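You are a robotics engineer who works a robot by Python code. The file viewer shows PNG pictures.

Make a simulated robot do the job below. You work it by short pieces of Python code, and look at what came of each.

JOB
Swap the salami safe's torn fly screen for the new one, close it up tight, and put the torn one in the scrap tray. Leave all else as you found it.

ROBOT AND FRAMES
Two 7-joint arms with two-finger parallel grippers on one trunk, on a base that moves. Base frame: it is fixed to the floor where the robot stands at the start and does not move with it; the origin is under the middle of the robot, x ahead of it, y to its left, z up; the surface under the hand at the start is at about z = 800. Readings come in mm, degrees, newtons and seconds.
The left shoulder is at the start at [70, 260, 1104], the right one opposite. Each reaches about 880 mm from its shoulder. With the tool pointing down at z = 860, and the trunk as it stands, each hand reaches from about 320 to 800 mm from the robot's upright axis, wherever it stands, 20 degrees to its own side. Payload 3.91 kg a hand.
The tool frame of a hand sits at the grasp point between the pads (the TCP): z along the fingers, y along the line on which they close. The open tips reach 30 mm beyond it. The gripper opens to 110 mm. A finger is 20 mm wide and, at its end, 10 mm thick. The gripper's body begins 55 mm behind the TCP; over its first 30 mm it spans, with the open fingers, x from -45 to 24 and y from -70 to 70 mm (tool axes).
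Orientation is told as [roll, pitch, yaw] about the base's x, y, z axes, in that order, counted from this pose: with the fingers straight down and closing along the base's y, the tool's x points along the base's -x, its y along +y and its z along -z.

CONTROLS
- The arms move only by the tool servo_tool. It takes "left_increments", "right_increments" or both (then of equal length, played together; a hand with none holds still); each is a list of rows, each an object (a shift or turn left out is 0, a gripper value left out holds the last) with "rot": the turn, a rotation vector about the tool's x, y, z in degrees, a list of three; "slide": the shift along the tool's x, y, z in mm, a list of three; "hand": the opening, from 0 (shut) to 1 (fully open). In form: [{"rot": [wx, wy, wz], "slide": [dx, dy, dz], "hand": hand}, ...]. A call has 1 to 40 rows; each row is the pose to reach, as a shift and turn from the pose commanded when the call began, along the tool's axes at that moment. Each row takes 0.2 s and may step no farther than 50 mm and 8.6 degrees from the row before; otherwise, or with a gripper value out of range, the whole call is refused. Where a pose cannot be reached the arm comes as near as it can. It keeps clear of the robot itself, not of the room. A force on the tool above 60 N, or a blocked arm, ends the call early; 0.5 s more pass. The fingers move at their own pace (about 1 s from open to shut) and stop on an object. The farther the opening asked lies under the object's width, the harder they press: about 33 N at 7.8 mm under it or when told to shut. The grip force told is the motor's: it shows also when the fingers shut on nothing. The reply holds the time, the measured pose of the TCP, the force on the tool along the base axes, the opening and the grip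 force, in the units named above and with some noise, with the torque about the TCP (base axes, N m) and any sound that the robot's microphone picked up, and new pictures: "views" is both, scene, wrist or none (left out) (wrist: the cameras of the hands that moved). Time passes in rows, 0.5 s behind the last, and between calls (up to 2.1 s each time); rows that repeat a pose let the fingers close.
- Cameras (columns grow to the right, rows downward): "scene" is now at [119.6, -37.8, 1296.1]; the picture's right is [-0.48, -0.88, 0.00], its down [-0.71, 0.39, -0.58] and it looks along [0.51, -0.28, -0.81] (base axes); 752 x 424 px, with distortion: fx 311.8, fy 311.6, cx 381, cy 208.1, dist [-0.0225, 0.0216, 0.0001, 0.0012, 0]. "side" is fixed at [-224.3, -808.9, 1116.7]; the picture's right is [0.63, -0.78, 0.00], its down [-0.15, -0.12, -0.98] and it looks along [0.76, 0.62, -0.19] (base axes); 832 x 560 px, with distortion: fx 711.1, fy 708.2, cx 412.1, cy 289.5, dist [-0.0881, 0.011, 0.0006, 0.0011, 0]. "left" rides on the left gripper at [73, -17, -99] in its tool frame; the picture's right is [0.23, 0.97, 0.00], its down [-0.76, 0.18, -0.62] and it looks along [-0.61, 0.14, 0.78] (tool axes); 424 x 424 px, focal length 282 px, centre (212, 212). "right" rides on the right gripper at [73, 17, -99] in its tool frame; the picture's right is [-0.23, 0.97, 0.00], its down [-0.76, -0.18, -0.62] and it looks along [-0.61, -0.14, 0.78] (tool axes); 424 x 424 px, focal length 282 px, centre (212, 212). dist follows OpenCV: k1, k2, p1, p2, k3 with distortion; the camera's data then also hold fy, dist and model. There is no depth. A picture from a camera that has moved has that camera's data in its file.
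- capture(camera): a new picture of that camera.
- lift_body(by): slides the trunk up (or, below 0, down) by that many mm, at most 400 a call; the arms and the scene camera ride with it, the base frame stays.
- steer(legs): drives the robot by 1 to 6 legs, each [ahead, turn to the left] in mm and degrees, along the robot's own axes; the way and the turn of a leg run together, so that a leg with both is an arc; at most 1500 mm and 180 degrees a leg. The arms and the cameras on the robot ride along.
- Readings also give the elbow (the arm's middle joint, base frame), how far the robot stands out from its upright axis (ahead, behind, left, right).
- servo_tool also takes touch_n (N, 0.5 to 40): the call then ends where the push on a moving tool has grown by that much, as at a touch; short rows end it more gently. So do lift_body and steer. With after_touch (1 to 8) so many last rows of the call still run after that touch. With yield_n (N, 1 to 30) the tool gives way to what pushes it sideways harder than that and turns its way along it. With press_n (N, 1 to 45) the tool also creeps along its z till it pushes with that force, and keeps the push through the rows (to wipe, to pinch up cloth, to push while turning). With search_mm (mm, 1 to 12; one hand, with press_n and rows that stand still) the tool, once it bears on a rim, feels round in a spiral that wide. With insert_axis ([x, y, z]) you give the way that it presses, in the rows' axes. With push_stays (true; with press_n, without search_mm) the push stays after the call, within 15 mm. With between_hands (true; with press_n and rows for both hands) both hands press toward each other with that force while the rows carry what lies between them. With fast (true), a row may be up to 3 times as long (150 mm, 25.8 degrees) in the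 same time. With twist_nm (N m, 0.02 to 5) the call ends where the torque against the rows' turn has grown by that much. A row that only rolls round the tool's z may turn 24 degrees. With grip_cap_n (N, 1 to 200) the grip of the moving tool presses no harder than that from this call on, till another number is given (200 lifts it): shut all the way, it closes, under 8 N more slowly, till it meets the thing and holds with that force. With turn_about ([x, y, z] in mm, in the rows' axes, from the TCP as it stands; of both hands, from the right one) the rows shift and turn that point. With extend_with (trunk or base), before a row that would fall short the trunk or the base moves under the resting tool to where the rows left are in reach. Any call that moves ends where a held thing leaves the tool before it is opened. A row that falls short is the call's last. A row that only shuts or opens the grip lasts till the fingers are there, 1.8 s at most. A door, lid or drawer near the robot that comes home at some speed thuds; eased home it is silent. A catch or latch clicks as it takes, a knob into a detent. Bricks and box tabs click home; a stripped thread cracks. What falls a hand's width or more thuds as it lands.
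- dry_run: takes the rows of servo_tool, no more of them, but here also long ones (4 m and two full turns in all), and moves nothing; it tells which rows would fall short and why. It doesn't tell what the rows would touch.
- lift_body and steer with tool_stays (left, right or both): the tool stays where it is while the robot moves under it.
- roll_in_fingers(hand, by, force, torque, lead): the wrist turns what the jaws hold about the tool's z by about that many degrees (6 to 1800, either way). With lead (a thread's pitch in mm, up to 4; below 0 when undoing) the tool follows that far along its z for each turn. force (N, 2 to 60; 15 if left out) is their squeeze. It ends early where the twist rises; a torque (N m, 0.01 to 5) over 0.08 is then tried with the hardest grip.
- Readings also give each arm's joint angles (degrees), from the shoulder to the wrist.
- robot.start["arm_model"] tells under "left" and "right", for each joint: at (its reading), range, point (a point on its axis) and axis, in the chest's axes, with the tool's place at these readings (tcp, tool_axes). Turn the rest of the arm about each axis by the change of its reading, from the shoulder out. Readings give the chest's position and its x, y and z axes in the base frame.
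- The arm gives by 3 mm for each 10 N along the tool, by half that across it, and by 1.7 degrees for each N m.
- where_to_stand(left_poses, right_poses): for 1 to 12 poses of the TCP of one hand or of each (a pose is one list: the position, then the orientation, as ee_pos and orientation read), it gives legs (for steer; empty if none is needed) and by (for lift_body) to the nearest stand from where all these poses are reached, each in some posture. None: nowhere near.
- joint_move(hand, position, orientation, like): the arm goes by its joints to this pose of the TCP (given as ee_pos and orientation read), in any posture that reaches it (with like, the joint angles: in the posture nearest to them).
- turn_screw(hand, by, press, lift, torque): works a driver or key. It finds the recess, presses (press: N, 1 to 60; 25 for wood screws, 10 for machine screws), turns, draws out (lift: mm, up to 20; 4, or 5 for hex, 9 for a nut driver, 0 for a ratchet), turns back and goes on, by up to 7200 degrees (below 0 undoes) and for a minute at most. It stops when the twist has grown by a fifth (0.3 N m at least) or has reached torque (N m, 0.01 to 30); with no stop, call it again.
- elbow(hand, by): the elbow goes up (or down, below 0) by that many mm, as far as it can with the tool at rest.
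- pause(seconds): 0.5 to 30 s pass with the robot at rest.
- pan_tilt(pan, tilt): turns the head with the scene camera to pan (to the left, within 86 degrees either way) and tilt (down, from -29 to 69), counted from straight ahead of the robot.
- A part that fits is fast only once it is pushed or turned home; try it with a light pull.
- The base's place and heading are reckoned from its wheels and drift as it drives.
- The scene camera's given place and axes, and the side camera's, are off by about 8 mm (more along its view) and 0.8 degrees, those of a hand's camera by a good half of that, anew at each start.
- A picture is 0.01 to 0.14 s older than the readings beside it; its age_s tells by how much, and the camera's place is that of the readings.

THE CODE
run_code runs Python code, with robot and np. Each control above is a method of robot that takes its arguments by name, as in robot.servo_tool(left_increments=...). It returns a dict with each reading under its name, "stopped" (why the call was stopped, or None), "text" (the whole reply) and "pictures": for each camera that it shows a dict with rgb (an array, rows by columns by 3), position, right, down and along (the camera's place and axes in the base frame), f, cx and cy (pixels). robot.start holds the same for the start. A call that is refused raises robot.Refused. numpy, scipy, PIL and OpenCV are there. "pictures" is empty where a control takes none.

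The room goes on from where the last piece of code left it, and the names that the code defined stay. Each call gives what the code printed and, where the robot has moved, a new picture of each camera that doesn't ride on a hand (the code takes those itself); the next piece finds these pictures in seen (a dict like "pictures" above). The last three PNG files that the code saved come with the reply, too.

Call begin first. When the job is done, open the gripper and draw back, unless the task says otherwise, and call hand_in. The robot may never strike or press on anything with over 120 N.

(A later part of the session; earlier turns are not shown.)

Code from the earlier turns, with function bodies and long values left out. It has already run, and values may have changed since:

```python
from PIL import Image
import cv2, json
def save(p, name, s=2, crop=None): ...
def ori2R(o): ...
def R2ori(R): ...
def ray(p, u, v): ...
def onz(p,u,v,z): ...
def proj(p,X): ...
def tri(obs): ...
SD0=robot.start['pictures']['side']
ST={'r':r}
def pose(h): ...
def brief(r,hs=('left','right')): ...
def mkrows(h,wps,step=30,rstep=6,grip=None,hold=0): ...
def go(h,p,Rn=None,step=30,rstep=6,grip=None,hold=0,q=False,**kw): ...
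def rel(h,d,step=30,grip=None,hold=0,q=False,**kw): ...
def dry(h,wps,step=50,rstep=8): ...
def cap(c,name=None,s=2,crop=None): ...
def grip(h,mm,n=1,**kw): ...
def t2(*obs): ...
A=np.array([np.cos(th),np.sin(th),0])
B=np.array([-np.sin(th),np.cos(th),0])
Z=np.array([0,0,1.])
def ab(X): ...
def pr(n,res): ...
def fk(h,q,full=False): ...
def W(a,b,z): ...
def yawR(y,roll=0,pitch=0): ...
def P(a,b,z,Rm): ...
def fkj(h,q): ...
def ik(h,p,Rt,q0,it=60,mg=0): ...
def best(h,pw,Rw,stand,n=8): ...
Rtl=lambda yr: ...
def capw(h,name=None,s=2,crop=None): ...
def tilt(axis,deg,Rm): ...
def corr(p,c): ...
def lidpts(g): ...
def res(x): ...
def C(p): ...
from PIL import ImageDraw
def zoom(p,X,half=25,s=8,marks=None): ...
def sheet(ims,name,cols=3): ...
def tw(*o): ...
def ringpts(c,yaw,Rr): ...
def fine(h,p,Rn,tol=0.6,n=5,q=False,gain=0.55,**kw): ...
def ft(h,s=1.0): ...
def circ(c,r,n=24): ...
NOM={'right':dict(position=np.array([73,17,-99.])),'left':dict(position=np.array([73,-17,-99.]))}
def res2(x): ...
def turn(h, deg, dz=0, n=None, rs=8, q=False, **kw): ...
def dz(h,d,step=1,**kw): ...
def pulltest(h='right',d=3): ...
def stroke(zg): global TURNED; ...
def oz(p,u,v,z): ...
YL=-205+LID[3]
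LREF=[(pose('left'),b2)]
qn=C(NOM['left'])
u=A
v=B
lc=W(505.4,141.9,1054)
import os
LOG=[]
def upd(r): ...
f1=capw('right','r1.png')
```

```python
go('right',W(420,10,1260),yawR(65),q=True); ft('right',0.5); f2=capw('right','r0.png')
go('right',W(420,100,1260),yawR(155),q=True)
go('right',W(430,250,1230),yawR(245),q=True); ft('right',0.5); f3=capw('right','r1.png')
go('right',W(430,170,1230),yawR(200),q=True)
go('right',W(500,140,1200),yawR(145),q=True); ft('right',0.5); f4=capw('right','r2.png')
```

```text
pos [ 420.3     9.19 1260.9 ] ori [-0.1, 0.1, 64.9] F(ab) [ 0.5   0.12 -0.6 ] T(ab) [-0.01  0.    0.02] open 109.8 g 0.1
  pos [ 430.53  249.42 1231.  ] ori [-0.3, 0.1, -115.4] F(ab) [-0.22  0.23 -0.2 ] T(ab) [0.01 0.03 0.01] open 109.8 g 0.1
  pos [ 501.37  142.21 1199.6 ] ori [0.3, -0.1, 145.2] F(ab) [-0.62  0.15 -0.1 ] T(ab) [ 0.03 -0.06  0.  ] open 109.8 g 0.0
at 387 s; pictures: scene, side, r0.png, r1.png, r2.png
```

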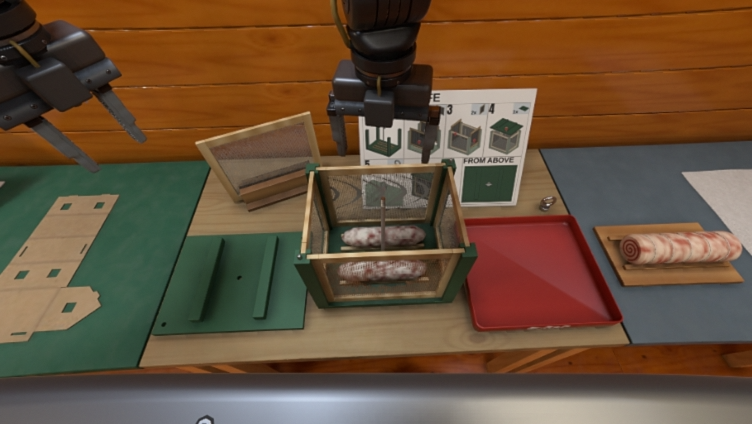

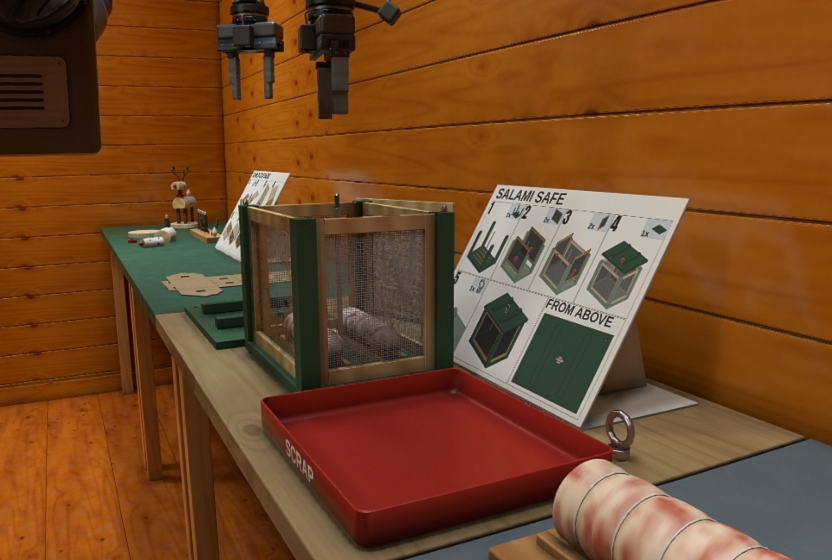

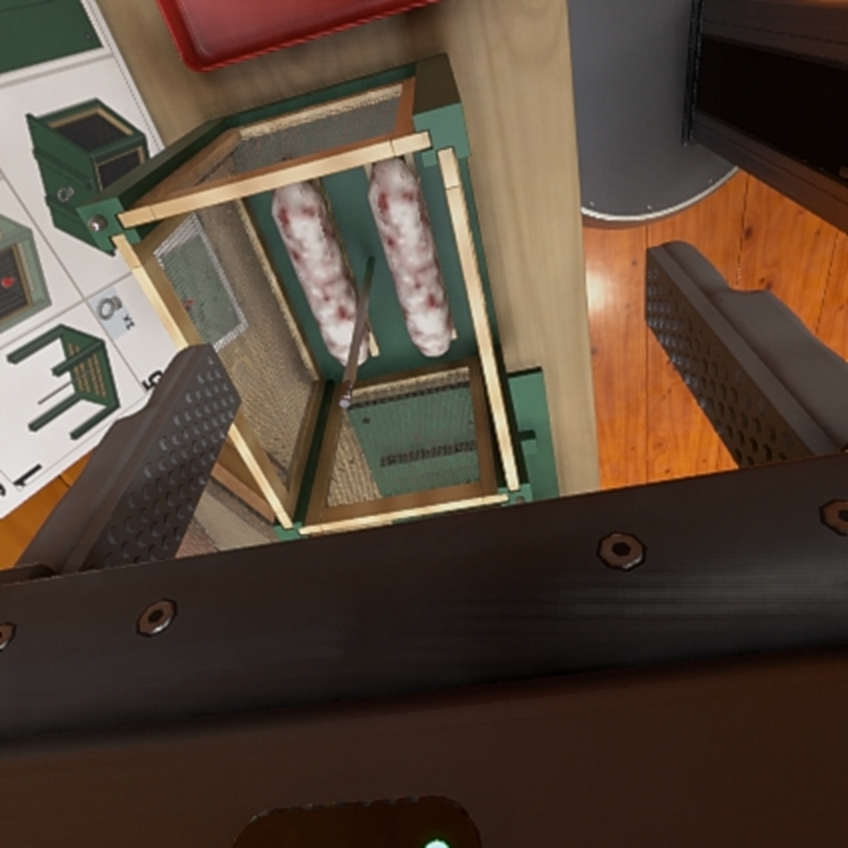

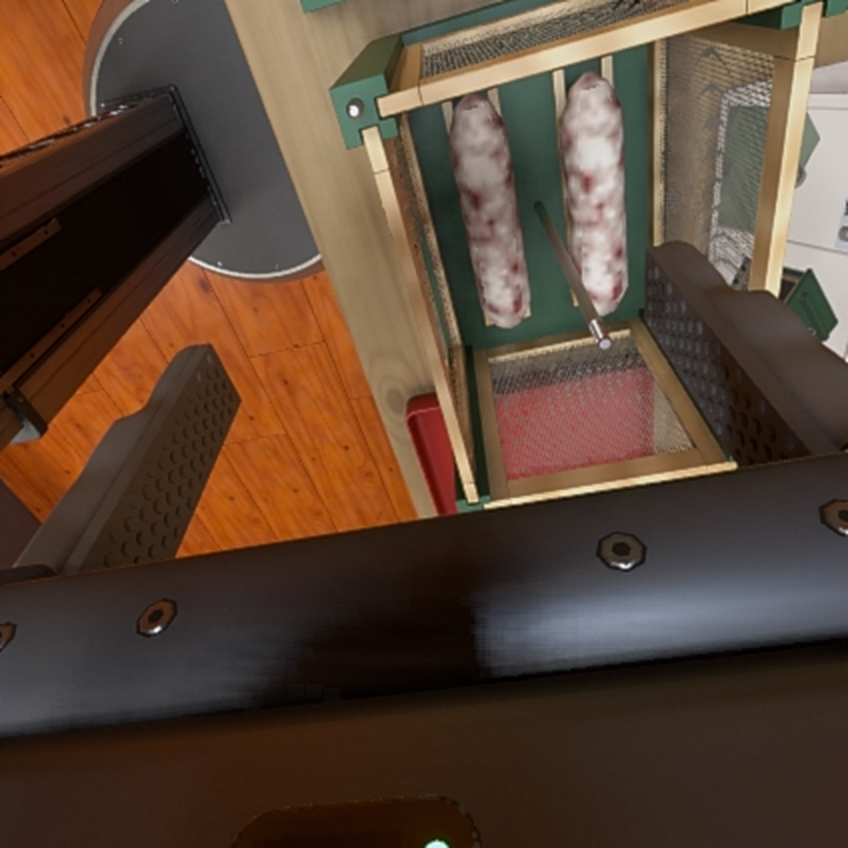

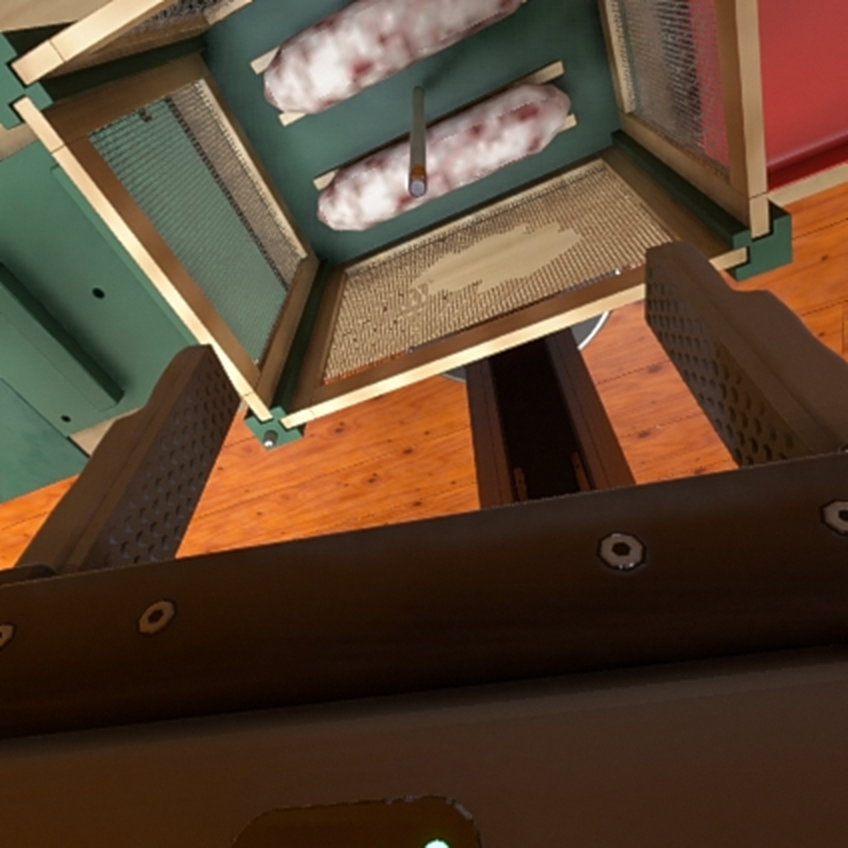

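```python
print('rail R end',tw((f1,446,156),(f2,446,151),(f3,473,502),(f4,747,254)))
print('rail L end',tw((f2,515,488),(f3,371,129),(f4,283,423)))
def ortho(p,a0,b0,z,half=25,s=8,grid=10,hb=None):
    hb=hb or half
    q=C(p) if 'h' in p else p
    na,nb=int(2*half*s),int(2*hb*s)
    aa=a0+half-(np.arange(na)+.5)/s; bb=b0+hb-(np.arange(nb)+.5)/s
    G=aa[:,None,None]*A+bb[None,:,None]*B+z*Z
    uv=proj(q,G.reshape(-1,3)).reshape(na,nb,2).astype(np.float32)-0.5
    im=Image.fromarray(cv2.remap(p['rgb'],uv[...,0],uv[...,1],cv2.INTER_CUBIC)); d=ImageDraw.Draw(im)
    for a in range(int(np.ceil((a0-half)/grid))*grid,int(a0+half)+1,grid):
        y=(a0+half-a)*s; d.line((0,y,12,y),fill=(255,255,0)); d.text((14,y-5),str(a),fill=(255,255,0))
        for b in range(int(np.ceil((b0-hb)/grid))*grid,int(b0+hb)+1,grid):
            x=(b0+hb-b)*s; d.ellipse((x-1,y-1,x+1,y+1),fill=(255,0,0))
    for b in range(int(np.ceil((b0-hb)/grid))*grid,int(b0+hb)+1,grid):
        x=(b0+hb-b)*s; d.line((x,0,x,12),fill=(255,255,0)); d.text((x-8,14),str(b),fill=(255,255,0))
    return im
sheet([ortho(f3,410,275,1041),ortho(f2,410,275,1041),ortho(f4,410,275,1041),ortho(f1,410,8,1041),ortho(f2,410,8,1041),ortho(f4,410,8,1041)],'z.png')
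```

```text
rail R end (array([ 409.51,   12.51, 1037.07]), [0.6, 0.6, 0.6, 0.6])
rail L end (array([ 407.62,  270.1 , 1036.74]), [1.5, 1.4, 1.0])
at 387 s; pictures: z.png
```

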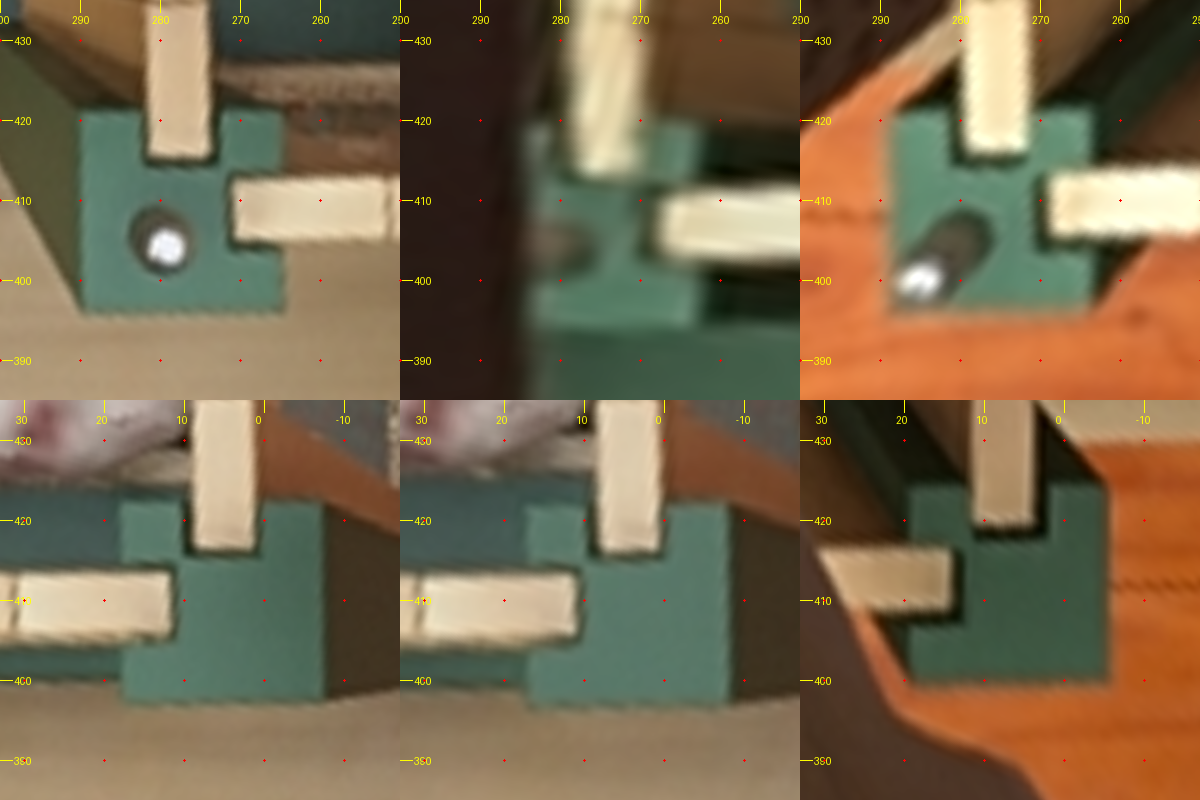

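```python
SL=W(408.7,141.3,0); YS=65.45
go('right',W(440,141,1160),yawR(100),q=True,grip=36/110)
go('right',SL+Z*1100,yawR(YS),q=True)
fine('right',SL+Z*1085,yawR(YS))
go('right',SL+Z*1048,yawR(YS),step=6,touch_n=5,q=True)
fine('right',SL+Z*1048,yawR(YS))
g0=capw('right','r0.png')
upd(robot.servo_tool(right_increments=[{'hand':14/110}])); upd(robot.servo_tool(right_increments=[{'hand':0}])); ft('right')
g1=capw('right','r1.png')
```

```text
t=393.2 stopped=None
 right: p=[429.3, -45.7, 1084.1] o=[0.1, 0.0, 65.8] F=[-1.1, 0.9, 0.0] T=[-0.01, 0.04, 0.0] open=35.9 grip=0.0 q=[116.3, -2.7, -108.8, 124.1, -59.1, 11.0, 122.7]
  >> right joints allow a turn about the tool's z of: [50.0, -290.0]
  ab [ 408.39  140.01 1084.1 ]
t=397.0 stopped=None
 right: p=[430.5, -44.6, 1047.1] o=[0.0, 0.1, 65.4] F=[-0.2, 0.2, 0.2] T=[-0.03, 0.02, 0.01] open=35.9 grip=0.0 q=[111.3, -4.5, -112.0, 122.5, -59.0, 5.9, 122.2]
  >> right joints allow a turn about the tool's z of: [50.0, -290.0]
  ab [ 409.01  141.52 1047.1 ]
  pos [ 407.99  141.81 1047.7 ] ori [-0.4, -0.1, 65.2] F(ab) [-0.08  0.4  -0.3 ] T(ab) [0.   0.09 0.02] open 7.2 g 33.1
at 400 s; pictures: scene, side, r0.png, r1.png
```

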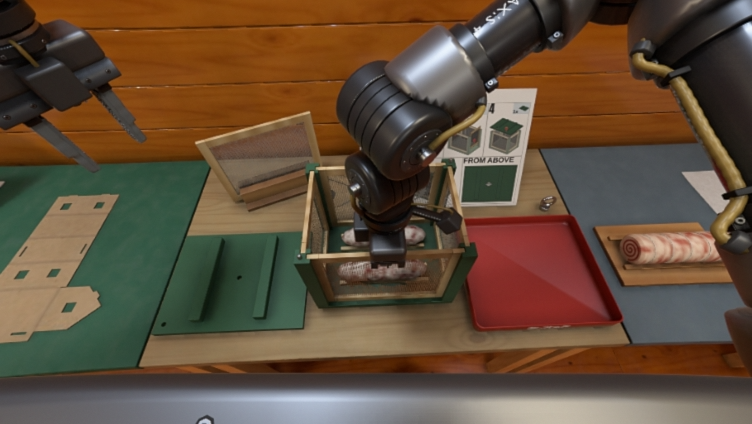

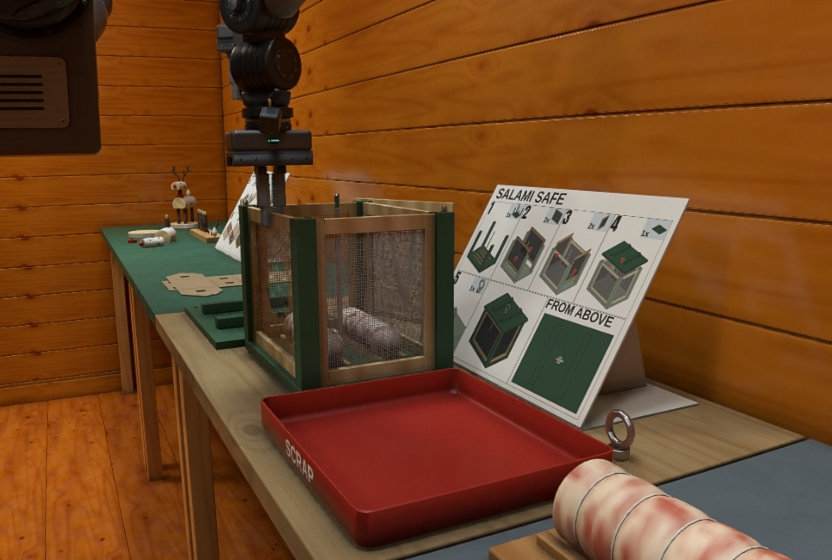

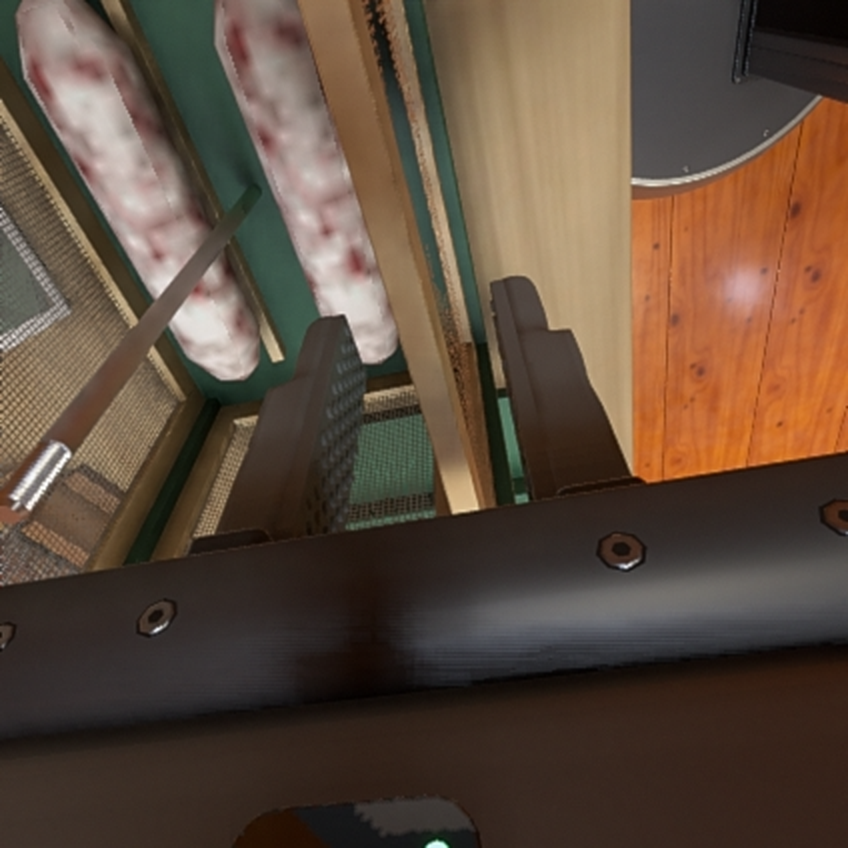

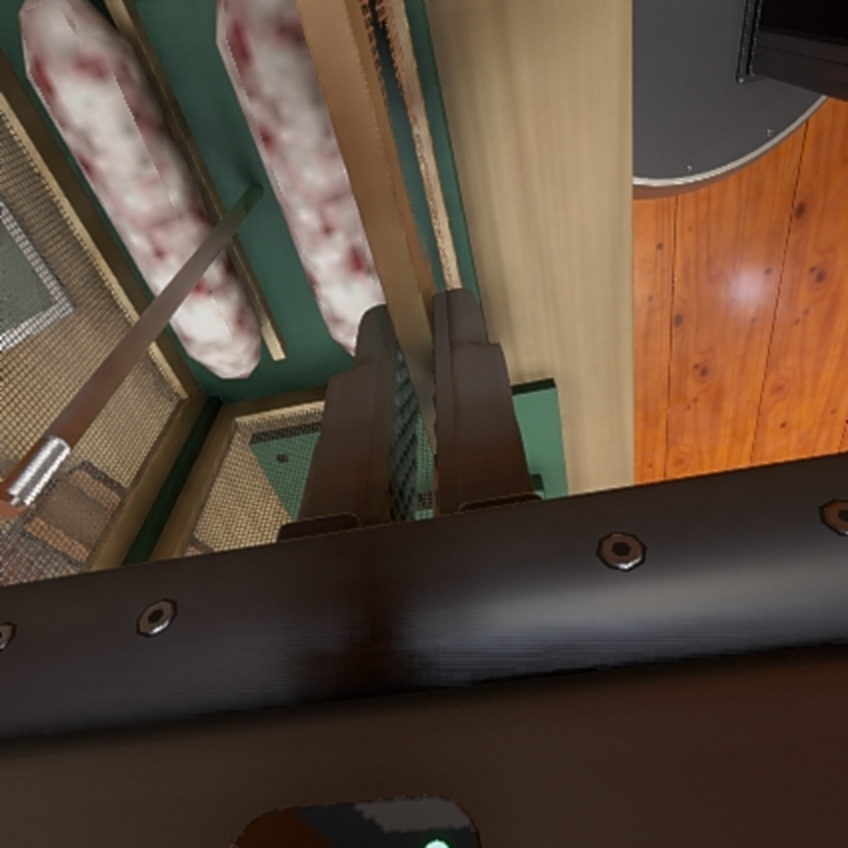

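```python
dry('right',[(SL+Z*1310,yawR(YS))])
for z in (1070,1120,1180,1240):
    r=go('right',SL+Z*z,yawR(YS),step=5,touch_n=8,q=True); ft('right',0.5)
    if r['stopped']: break
g2=capw('right','r1.png')
```

```text
every row is in reach
  pos [ 409.61  141.9  1070.  ] ori [0.3, -0.2, 65.7] F(ab) [-3.01  1.02 -1.6 ] T(ab) [ 0.03  0.08 -0.16] open 7.2 g 33.0
  pos [ 409.43  142.04 1119.3 ] ori [-0.3, 0.0, 65.7] F(ab) [ 0.42  2.18 -0.6 ] T(ab) [ 0.22  0.   -0.03] open 7.2 g 33.5
  pos [ 408.43  139.92 1180.  ] ori [0.0, -0.2, 65.5] F(ab) [ 1.78  1.16 -2.2 ] T(ab) [ 0.23 -0.15 -0.04] open 7.2 g 33.3
  pos [ 408.35  141.76 1241.8 ] ori [0.1, 0.6, 65.3] F(ab) [ 0.35 -0.28 -0.6 ] T(ab) [-0.01 -0.07  0.05] open 7.2 g 33.9
at 412 s; pictures: scene, side, r1.png
```

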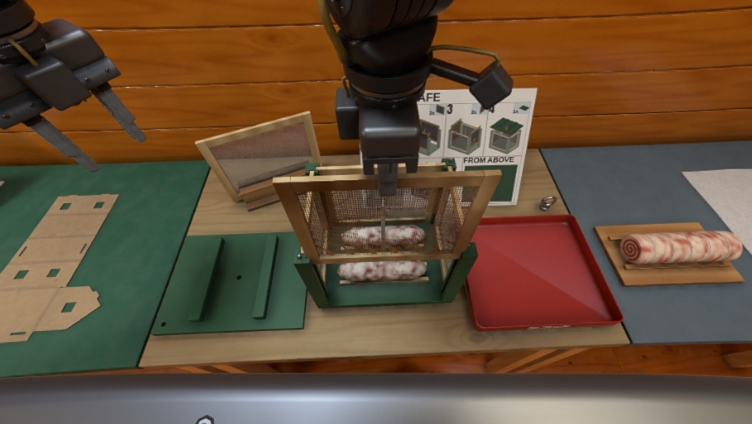

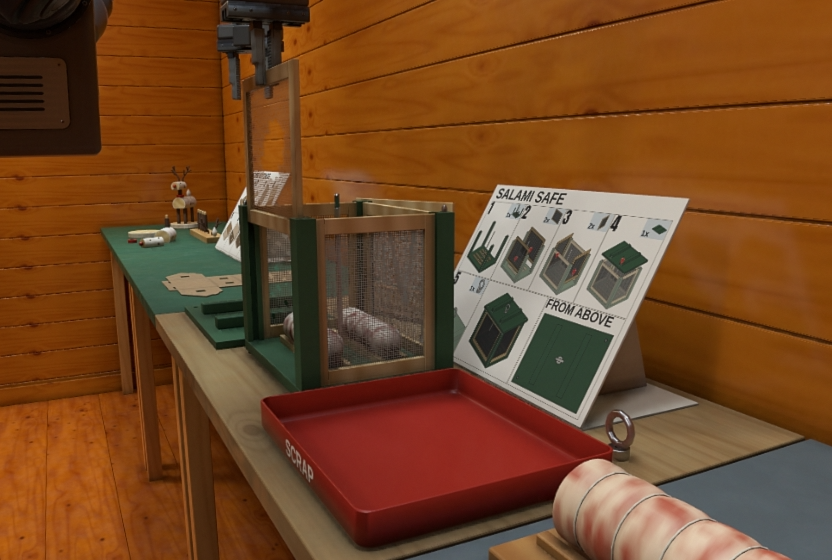

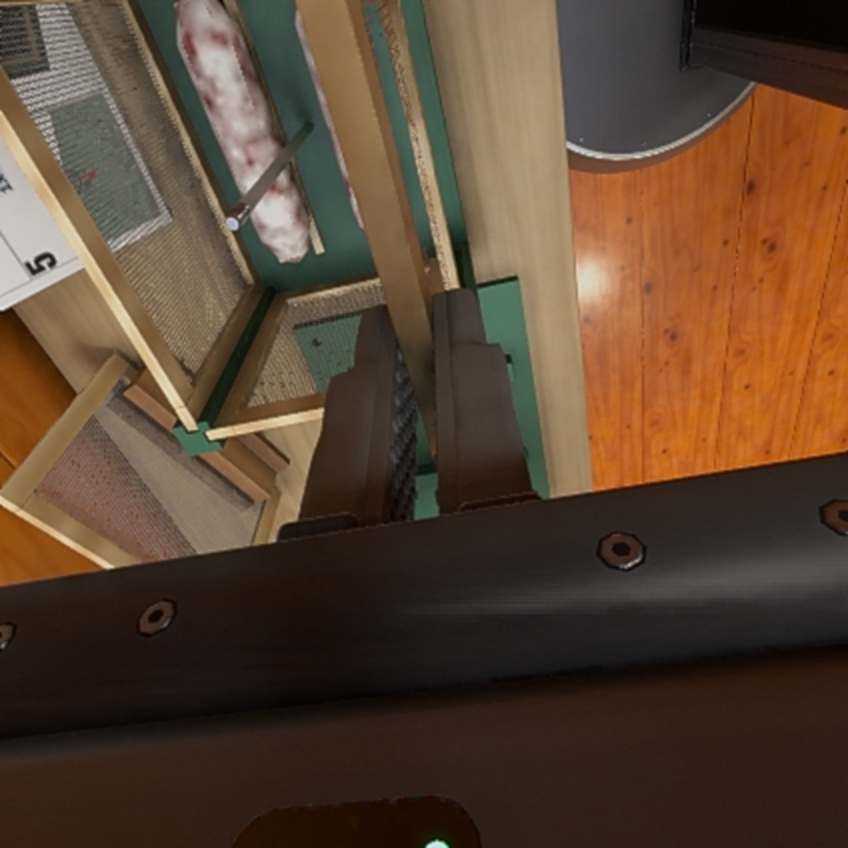

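```python
OREF=[]
def snap(): 
    return (pose('right'),cap('scene'),cap('side'),capw('right'))
OREF.append(snap())
for z in (1255,1266,1276):
    r=go('right',SL+Z*z,yawR(YS),step=4,touch_n=8,q=True); ft('right',0.5); OREF.append(snap())
r=go('right',SL+Z*1305,yawR(YS),step=8,q=True); ft('right',0.5)
def cr(p,box,s): return Image.fromarray(p['rgb']).crop(box).resize(((box[2]-box[0])*s,(box[3]-box[1])*s),Image.BICUBIC)
sheet([cr(o[1],(285,225,485,285),4) for o in OREF],'a.png',1)
sheet([cr(o[2],(230,180,330,240),6) for o in OREF],'s.png',2)
```

```text
pos [ 409.53  140.65 1254.2 ] ori [0.1, -0.1, 65.2] F(ab) [ 0.14 -1.26 -0.6 ] T(ab) [-0.18 -0.02  0.  ] open 7.2 g 32.8
  pos [ 408.94  141.92 1265.7 ] ori [0.0, -0.4, 65.9] F(ab) [-0.28 -0.35  0.1 ] T(ab) [-0.03  0.02 -0.02] open 7.2 g 33.0
  pos [ 407.15  140.31 1275.2 ] ori [0.2, 0.1, 65.3] F(ab) [-1.13 -0.42 -0.6 ] T(ab) [ 0.01 -0.   -0.01] open 7.2 g 32.8
  pos [ 409.76  142.52 1305.1 ] ori [-0.5, 0.2, 65.2] F(ab) [-0.04  0.09 -0.5 ] T(ab) [0.01 0.   0.01] open 7.2 g 33.3
at 418 s; pictures: scene, side, a.png, s.png
```

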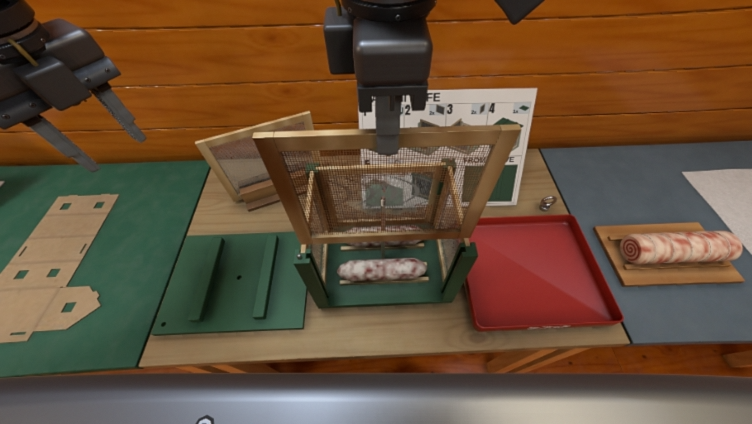

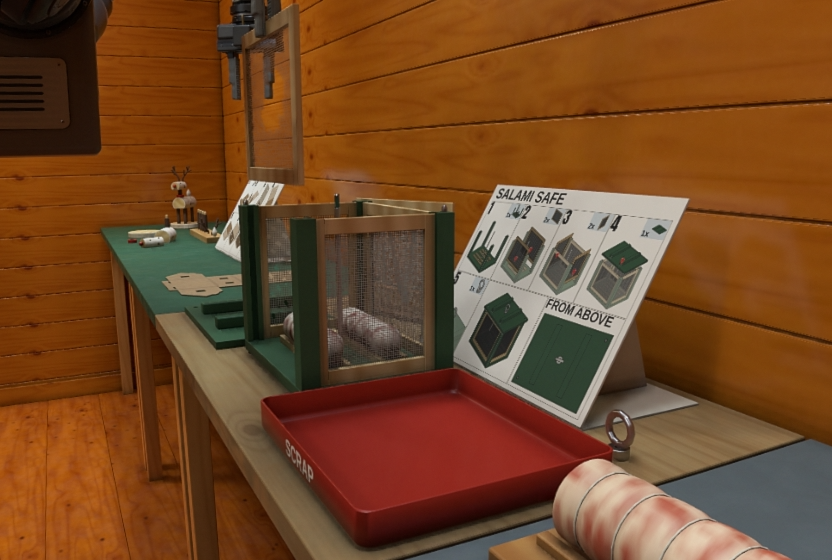

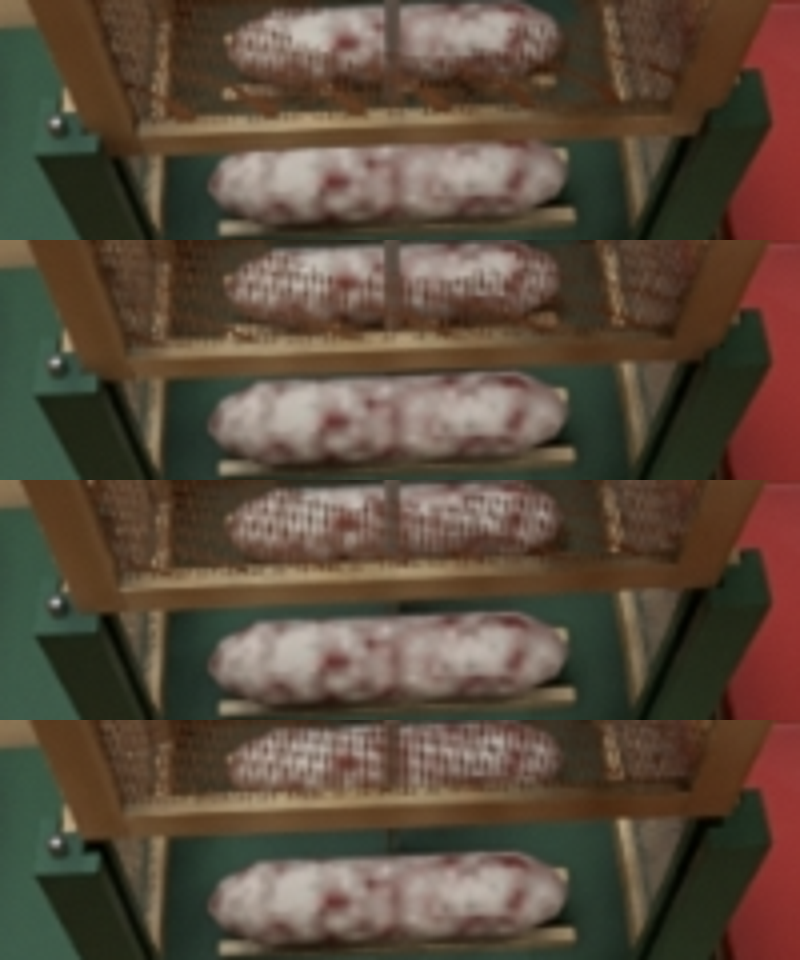

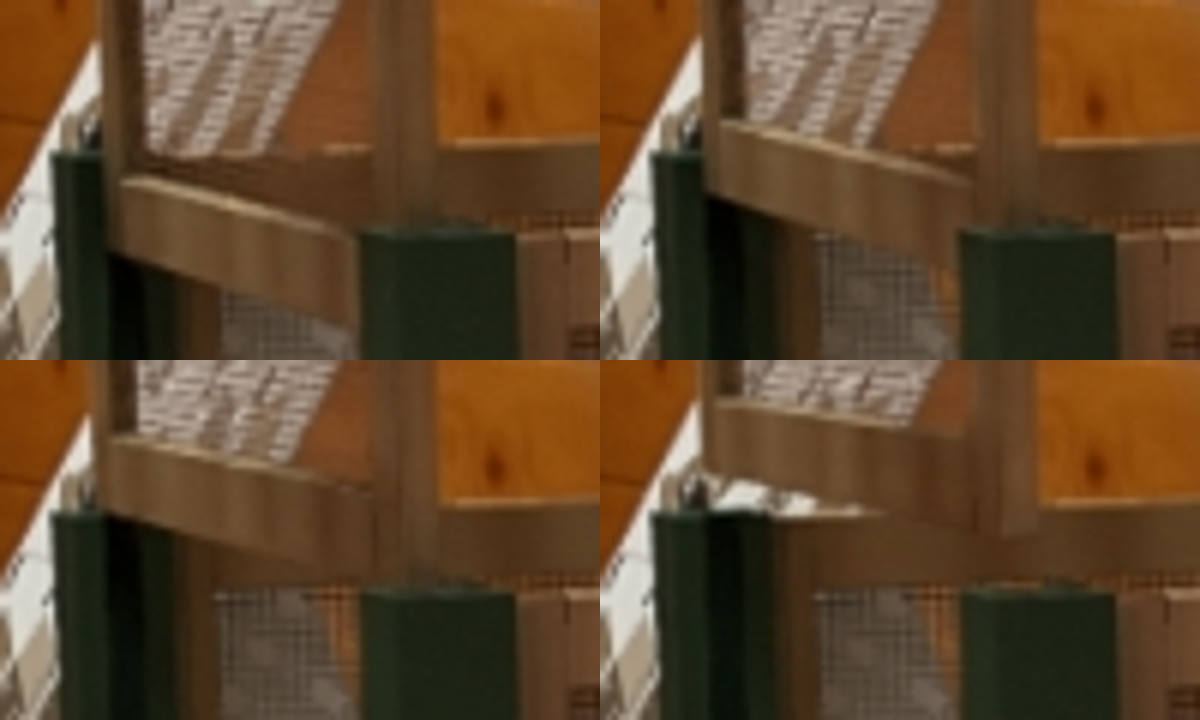

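```python
def lay(th,ae,ze,b=-199.5,L=226):
    d=np.sin(np.radians(th))*A-np.cos(np.radians(th))*Z
    return W(ae,b,ze)-L*d, tilt(B,-th,yawR(YS))
print(lay(45,588,810)[1][:,2], ab(lay(45,588,810)[0]))
go('right',W(430,-199.5,1305),yawR(YS),step=25,q=True)
for th in (40,50,60,70):
    print(th); dry('right',[(W(450,-199.5,1150),yawR(YS)),lay(th/2,560,870),lay(th,588,810)],step=25,rstep=4)
```

```text
[ 0.64 -0.3  -0.71] [ 428.19 -199.5   969.81]
40
every row is in reach
50
right hand would fall short: row 15, 16, 17, 18, 19, 20, 21 (row 15: joint 3, 4 at its end (1 is at the shoulder); short by 8.0 mm and 2.0 degrees; another posture of the arm reaches the last pose; with extend_with the robot looks for a place from which the rows are in reach)
60
right hand would fall short: row 13, 14, 15, 16, 17, 18, 19, 20, 21, 22, 23 (row 13: joint 3, 4 at its end (1 is at the shoulder); short by 5.0 mm and 2.0 degrees; another posture of the arm reaches the last pose; with extend_with the robot looks for a place from which the rows are in reach)
70
right hand would fall short: row 12, 13, 14, 15, 16, 17, 18, 19, 20, 21, 22, 23, 24, 25 (row 12: joint 3, 4 at its end (1 is at the shoulder); short by 6.0 mm and 2.0 degrees; another posture of the arm reaches the last pose; with extend_with the robot looks for a place from which the rows are in reach)
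at 422 s; pictures: scene, side
```

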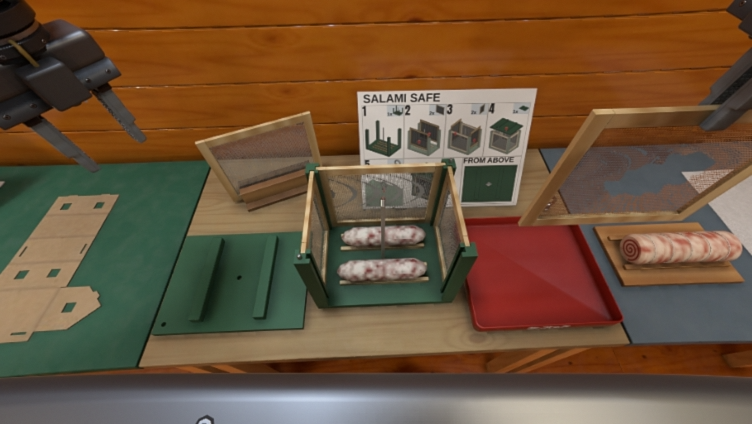

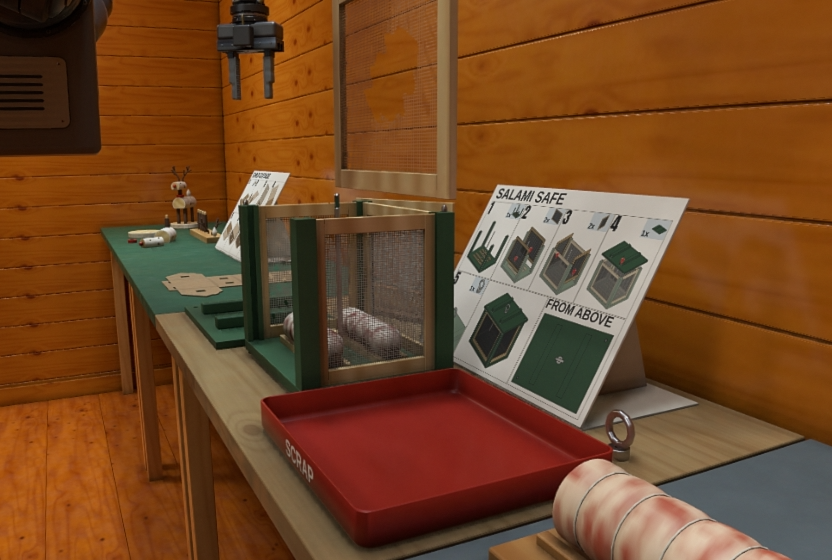

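```python
r=upd(robot.lift_body(by=115,tool_stays='right')); brief(r); print(r['chest position'],r['right_elbow'])
for th in (45,50,60,70):
    print(th); dry('right',[(W(450,-199.5,1150),yawR(YS)),lay(th/2,560,870),lay(th,588,810)],step=25,rstep=4)
```

```text
t=424.1 stopped=None
 left: p=[631.1, 238.0, 1363.5] o=[0.1, -0.1, -150.1] F=[0.7, -0.2, -0.6] T=[0.02, 0.01, -0.01] open=50.5 grip=0.1 q=[147.3, 46.6, -125.1, 126.2, -76.4, 35.3, 39.0]
 right: p=[306.9, -363.3, 1306.3] o=[0.1, 0.0, 65.3] F=[-0.7, -0.3, -0.9] T=[0.01, 0.0, -0.01] open=7.2 grip=32.9 q=[144.5, 50.2, -131.0, 132.8, -71.4, 26.4, 72.4]
[121.5, 123.8, 1418.3] [90.2, -462.6, 1617.1]
45
every row is in reach
50
every row is in reach
60
every row is in reach
70
every row is in reach
at 424 s; pictures: scene, side
```

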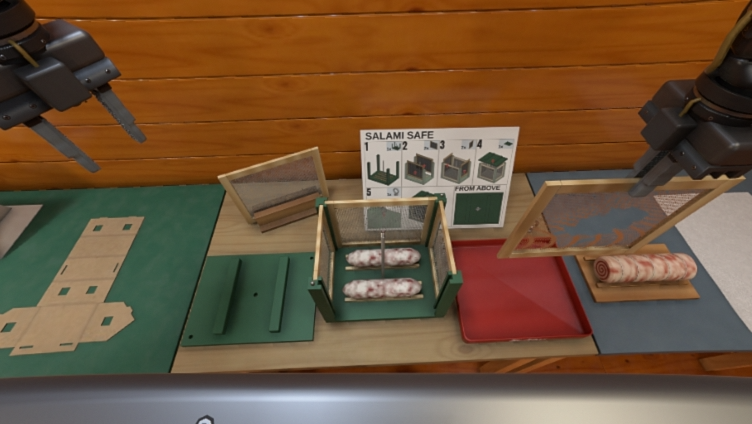

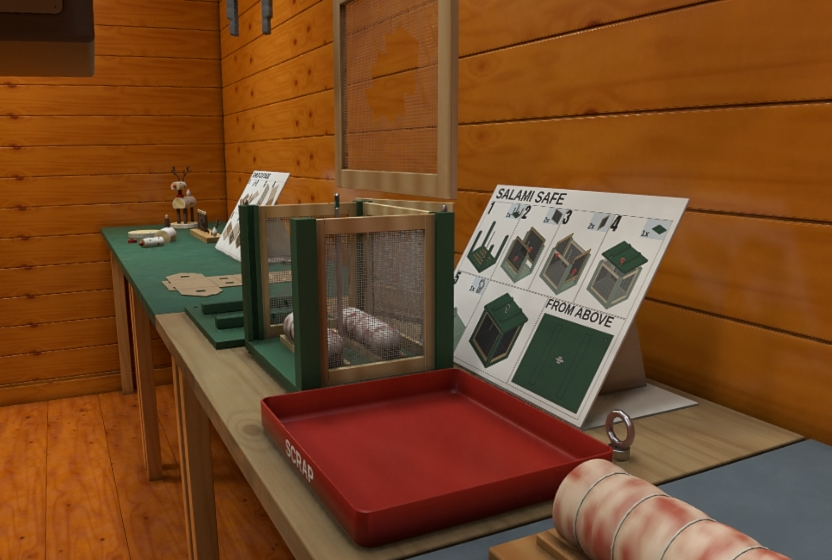

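```python
go('right',W(450,-199.5,1150),yawR(YS),step=20,q=True)
r=go('right',*lay(30,555,875),step=15,rstep=3); print(r['right_elbow'])
r=go('right',*lay(55,572,860),step=12,rstep=2.5); print(r['right_elbow'])
y1=capw('right','r1.png')
```

```text
t=428.7 stopped=None
 right: p=[315.6, -368.2, 1071.9] o=[-29.8, 0.0, 65.5] F=[-0.1, 0.0, -1.2] T=[0.02, 0.07, -0.01] open=7.2 grip=33.4 q=[89.2, 64.2, -122.4, 138.8, -49.3, -50.9, 56.0]
  >> right joints allow a turn about the tool's z of: [120.0, -230.0]
[82.9, -517.3, 1397.4]
t=431.4 stopped=None
 right: p=[267.4, -346.1, 988.5] o=[-55.2, 0.5, 65.1] F=[-0.3, -0.2, -0.7] T=[0.02, 0.07, 0.01] open=7.2 grip=33.1 q=[14.6, 62.4, -99.5, 129.1, 72.8, -37.9, -59.9]
  >> right joints allow a turn about the tool's z of: [230.0, -110.0]
[-40.4, -446.2, 1221.4]
at 431 s; pictures: scene, side, r1.png
```

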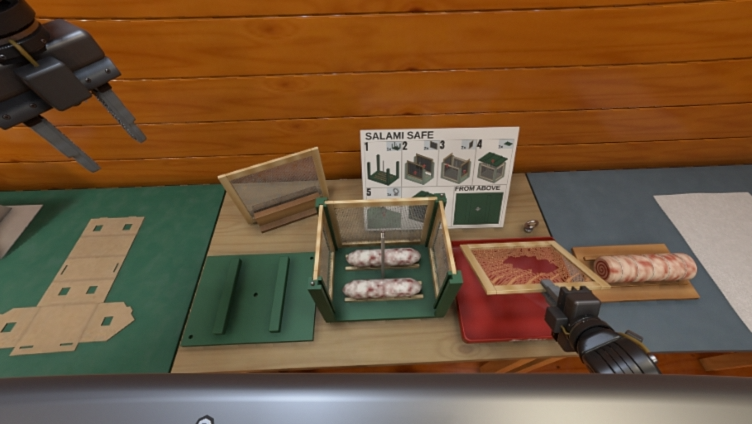

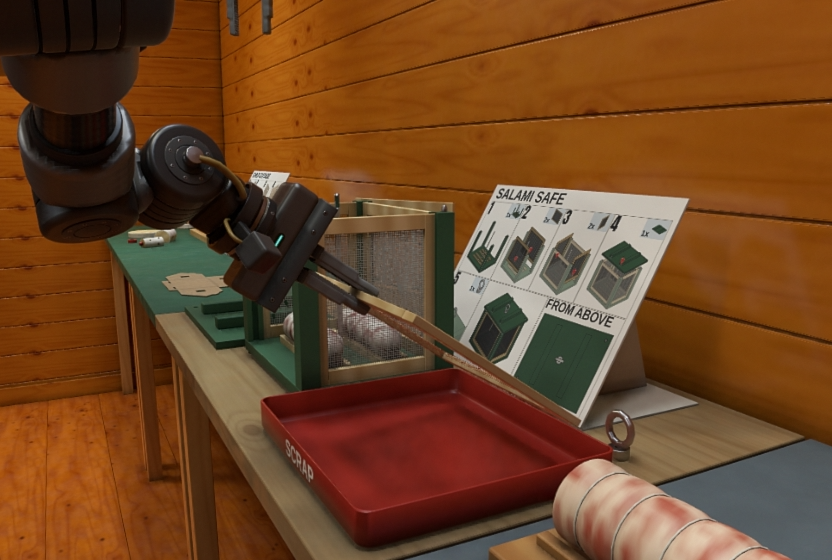

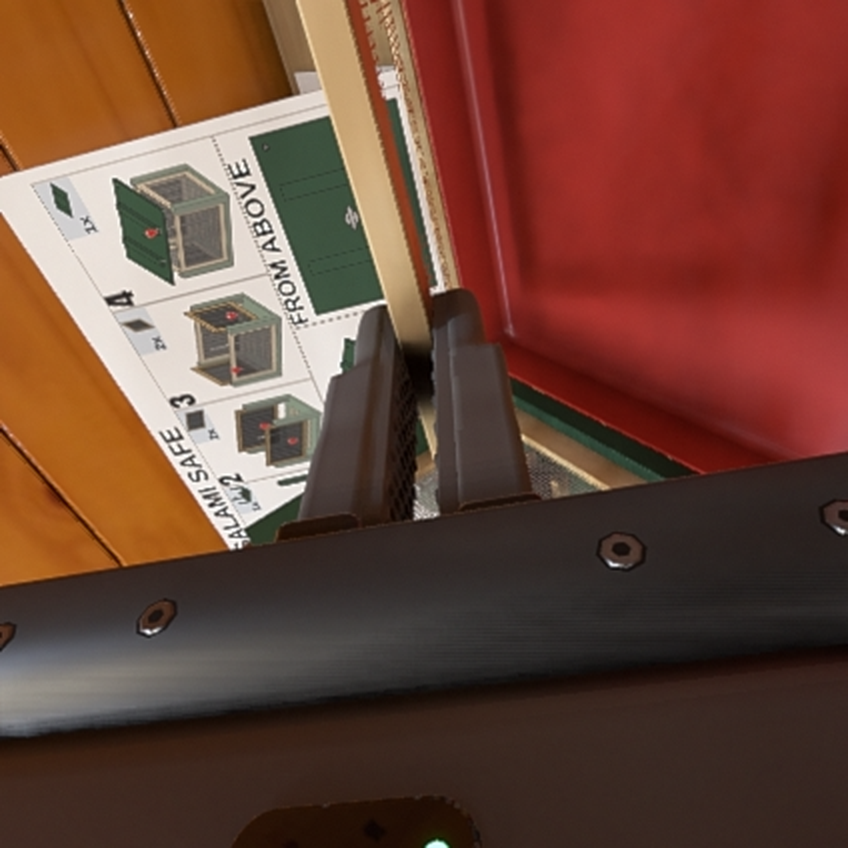

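```python
r=go('right',*lay(70,580,845),step=10,rstep=2,touch_n=6); print(r['right_elbow'])
r=go('right',*lay(70,583,820),step=5,rstep=2,touch_n=3)
r=rel('right',[0,0,-16],step=1,touch_n=1.5); ft('right',0.5)
p,Rm=pose('right'); print('E',ab(p+226*Rm[:,2]))
d=cap('side','s.png',2,(130,230,650,550))
sc=cap('scene','a.png',4,(440,200,660,380))
```

```text
t=434.7 stopped=None
 right: p=[247.3, -334.4, 921.3] o=[-69.9, 0.5, 65.2] F=[0.7, 0.7, -1.2] T=[0.02, 0.07, 0.01] open=7.2 grip=33.4 q=[-4.0, 51.8, -84.2, 106.0, 73.2, -13.4, -53.6]
  >> right joints allow a turn about the tool's z of: [230.0, -120.0]
[-73.9, -381.6, 1162.0]
t=436.1 stopped=None
 right: p=[251.6, -337.3, 899.6] o=[-69.9, 0.5, 65.2] F=[0.1, -0.1, -0.5] T=[0.03, 0.11, 0.0] open=7.2 grip=33.0 q=[-5.9, 49.4, -79.5, 100.5, 69.0, -11.6, -50.7]
  >> right joints allow a turn about the tool's z of: [230.0, -120.0]
t=439.6 stopped=None
 right: p=[251.6, -337.1, 883.8] o=[-70.2, 0.1, 65.1] F=[0.0, -0.6, -1.2] T=[0.02, 0.08, -0.01] open=7.2 grip=32.8 q=[-6.0, 47.7, -79.1, 96.2, 68.3, -10.0, -47.9]
  >> right joints allow a turn about the tool's z of: [230.0, -130.0]
  pos [ 370.53 -199.28  883.4 ] ori [-70.2, 0.1, 65.1] F(ab) [0.28 0.35 0.  ] T(ab) [ 0.    0.02 -0.02] open 7.2 g 32.9
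E [ 583.17 -199.04  806.85]
at 440 s; pictures: scene, side, s.png, a.png
```

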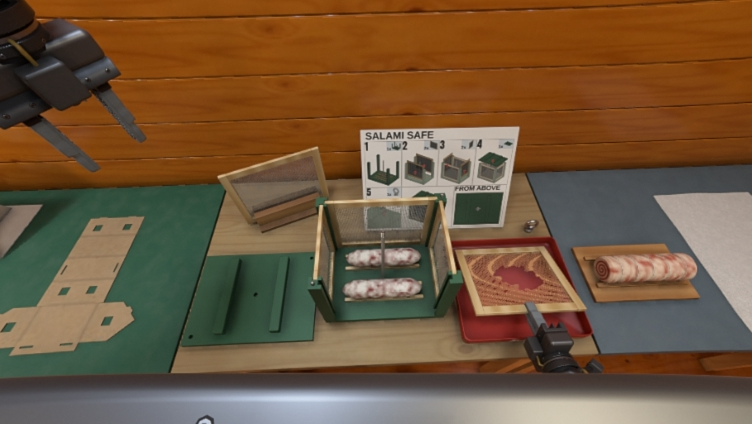

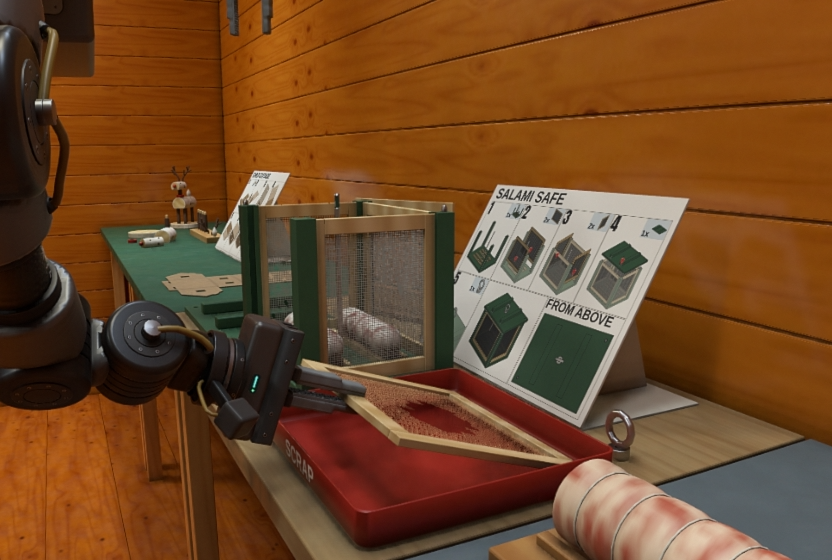

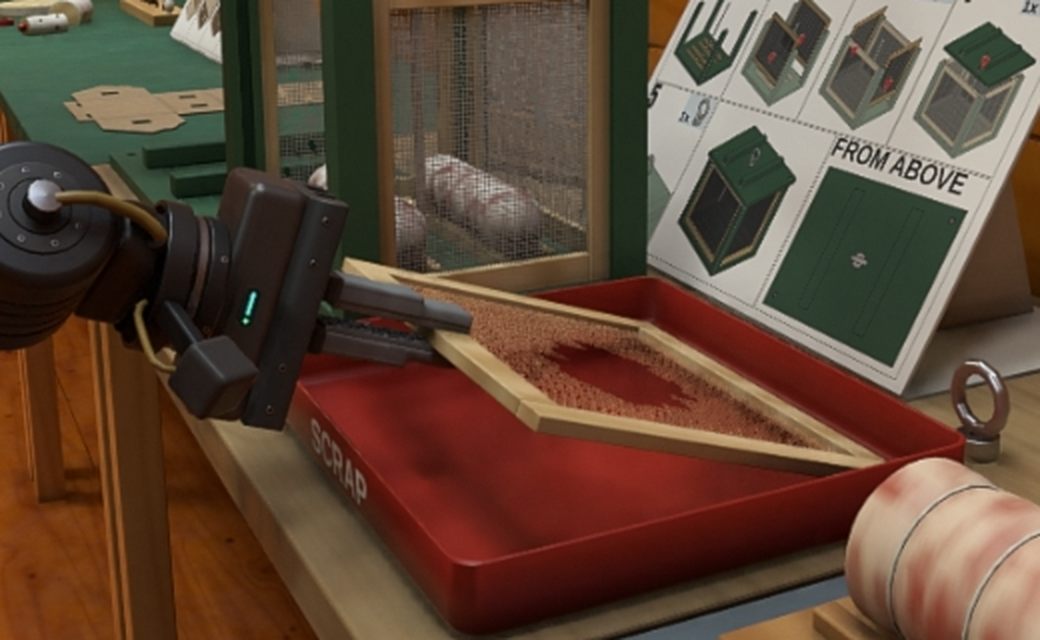

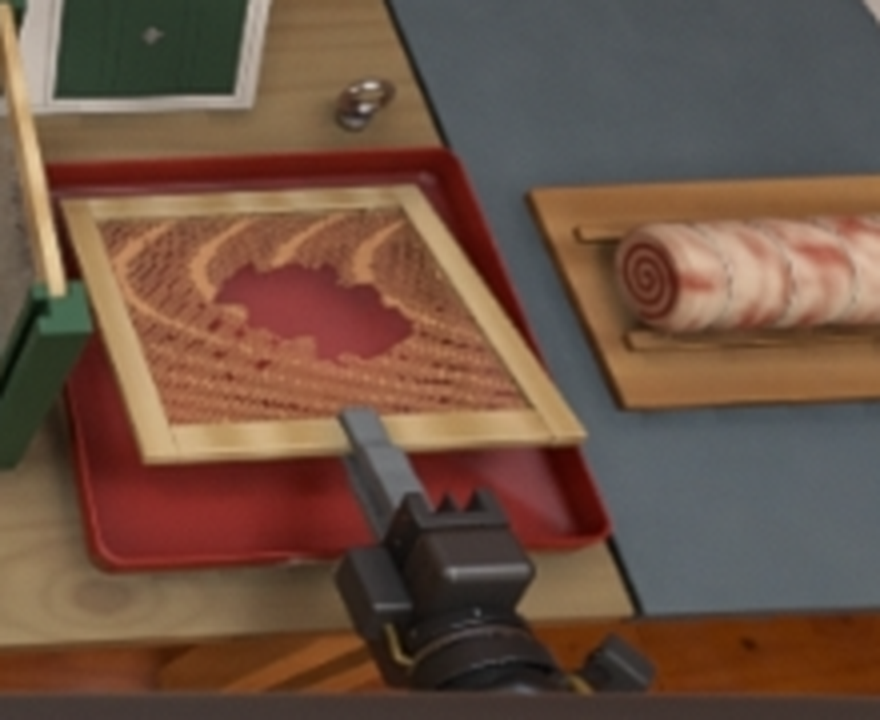

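```python
upd(robot.servo_tool(right_increments=[{'hand':x/110} for x in (4,8,12,16,20,25,30,35,40,45,50,50)]))
ft('right',0.5)
d=cap('side','s.png',2,(130,230,650,550))
p,Rm=pose('right'); sg=-np.sign(Rm[2,1])
Ql=np.array([0,sg*25,11.]); Q=p+Rm@Ql; print('Q',ab(Q))
Q2=W(370.5,-199.3,847); R2=tilt(B,-50,yawR(YS))
wps=[]
for k in np.linspace(0,1,11)[1:]:
    Rk=tilt(B,-(70-20*k),yawR(YS)); wps.append((Q+(Q2-Q)*k-Rk@Ql,Rk))
rows=mkrows('right',wps,step=6,rstep=2.2)
print(robot.dry_run(right_increments=rows)['text'])
r=upd(robot.servo_tool(right_increments=rows,touch_n=5)); brief(r,('right',))
d=cap('side','a.png',2,(130,230,650,550))
```

```text
pos [ 370.54 -199.05  883.4 ] ori [-70.1, 0.1, 65.1] F(ab) [ 1.06 -0.39 -0.8 ] T(ab) [-0.05 -0.    0.02] open 50.0 g 0.2
Q [ 372.37 -199.1   856.15]
every row is in reach
t=447.0 stopped=None
 right: p=[259.6, -341.0, 873.4] o=[-50.0, 0.5, 65.0] F=[0.6, 0.0, 0.0] T=[0.01, 0.01, 0.0] open=50.0 grip=0.6 q=[-0.3, 54.7, -78.3, 108.0, 50.2, -33.0, -44.8]
  >> right joints allow a turn about the tool's z of: [230.0, -130.0]
at 447 s; pictures: scene, side, s.png, a.png
```

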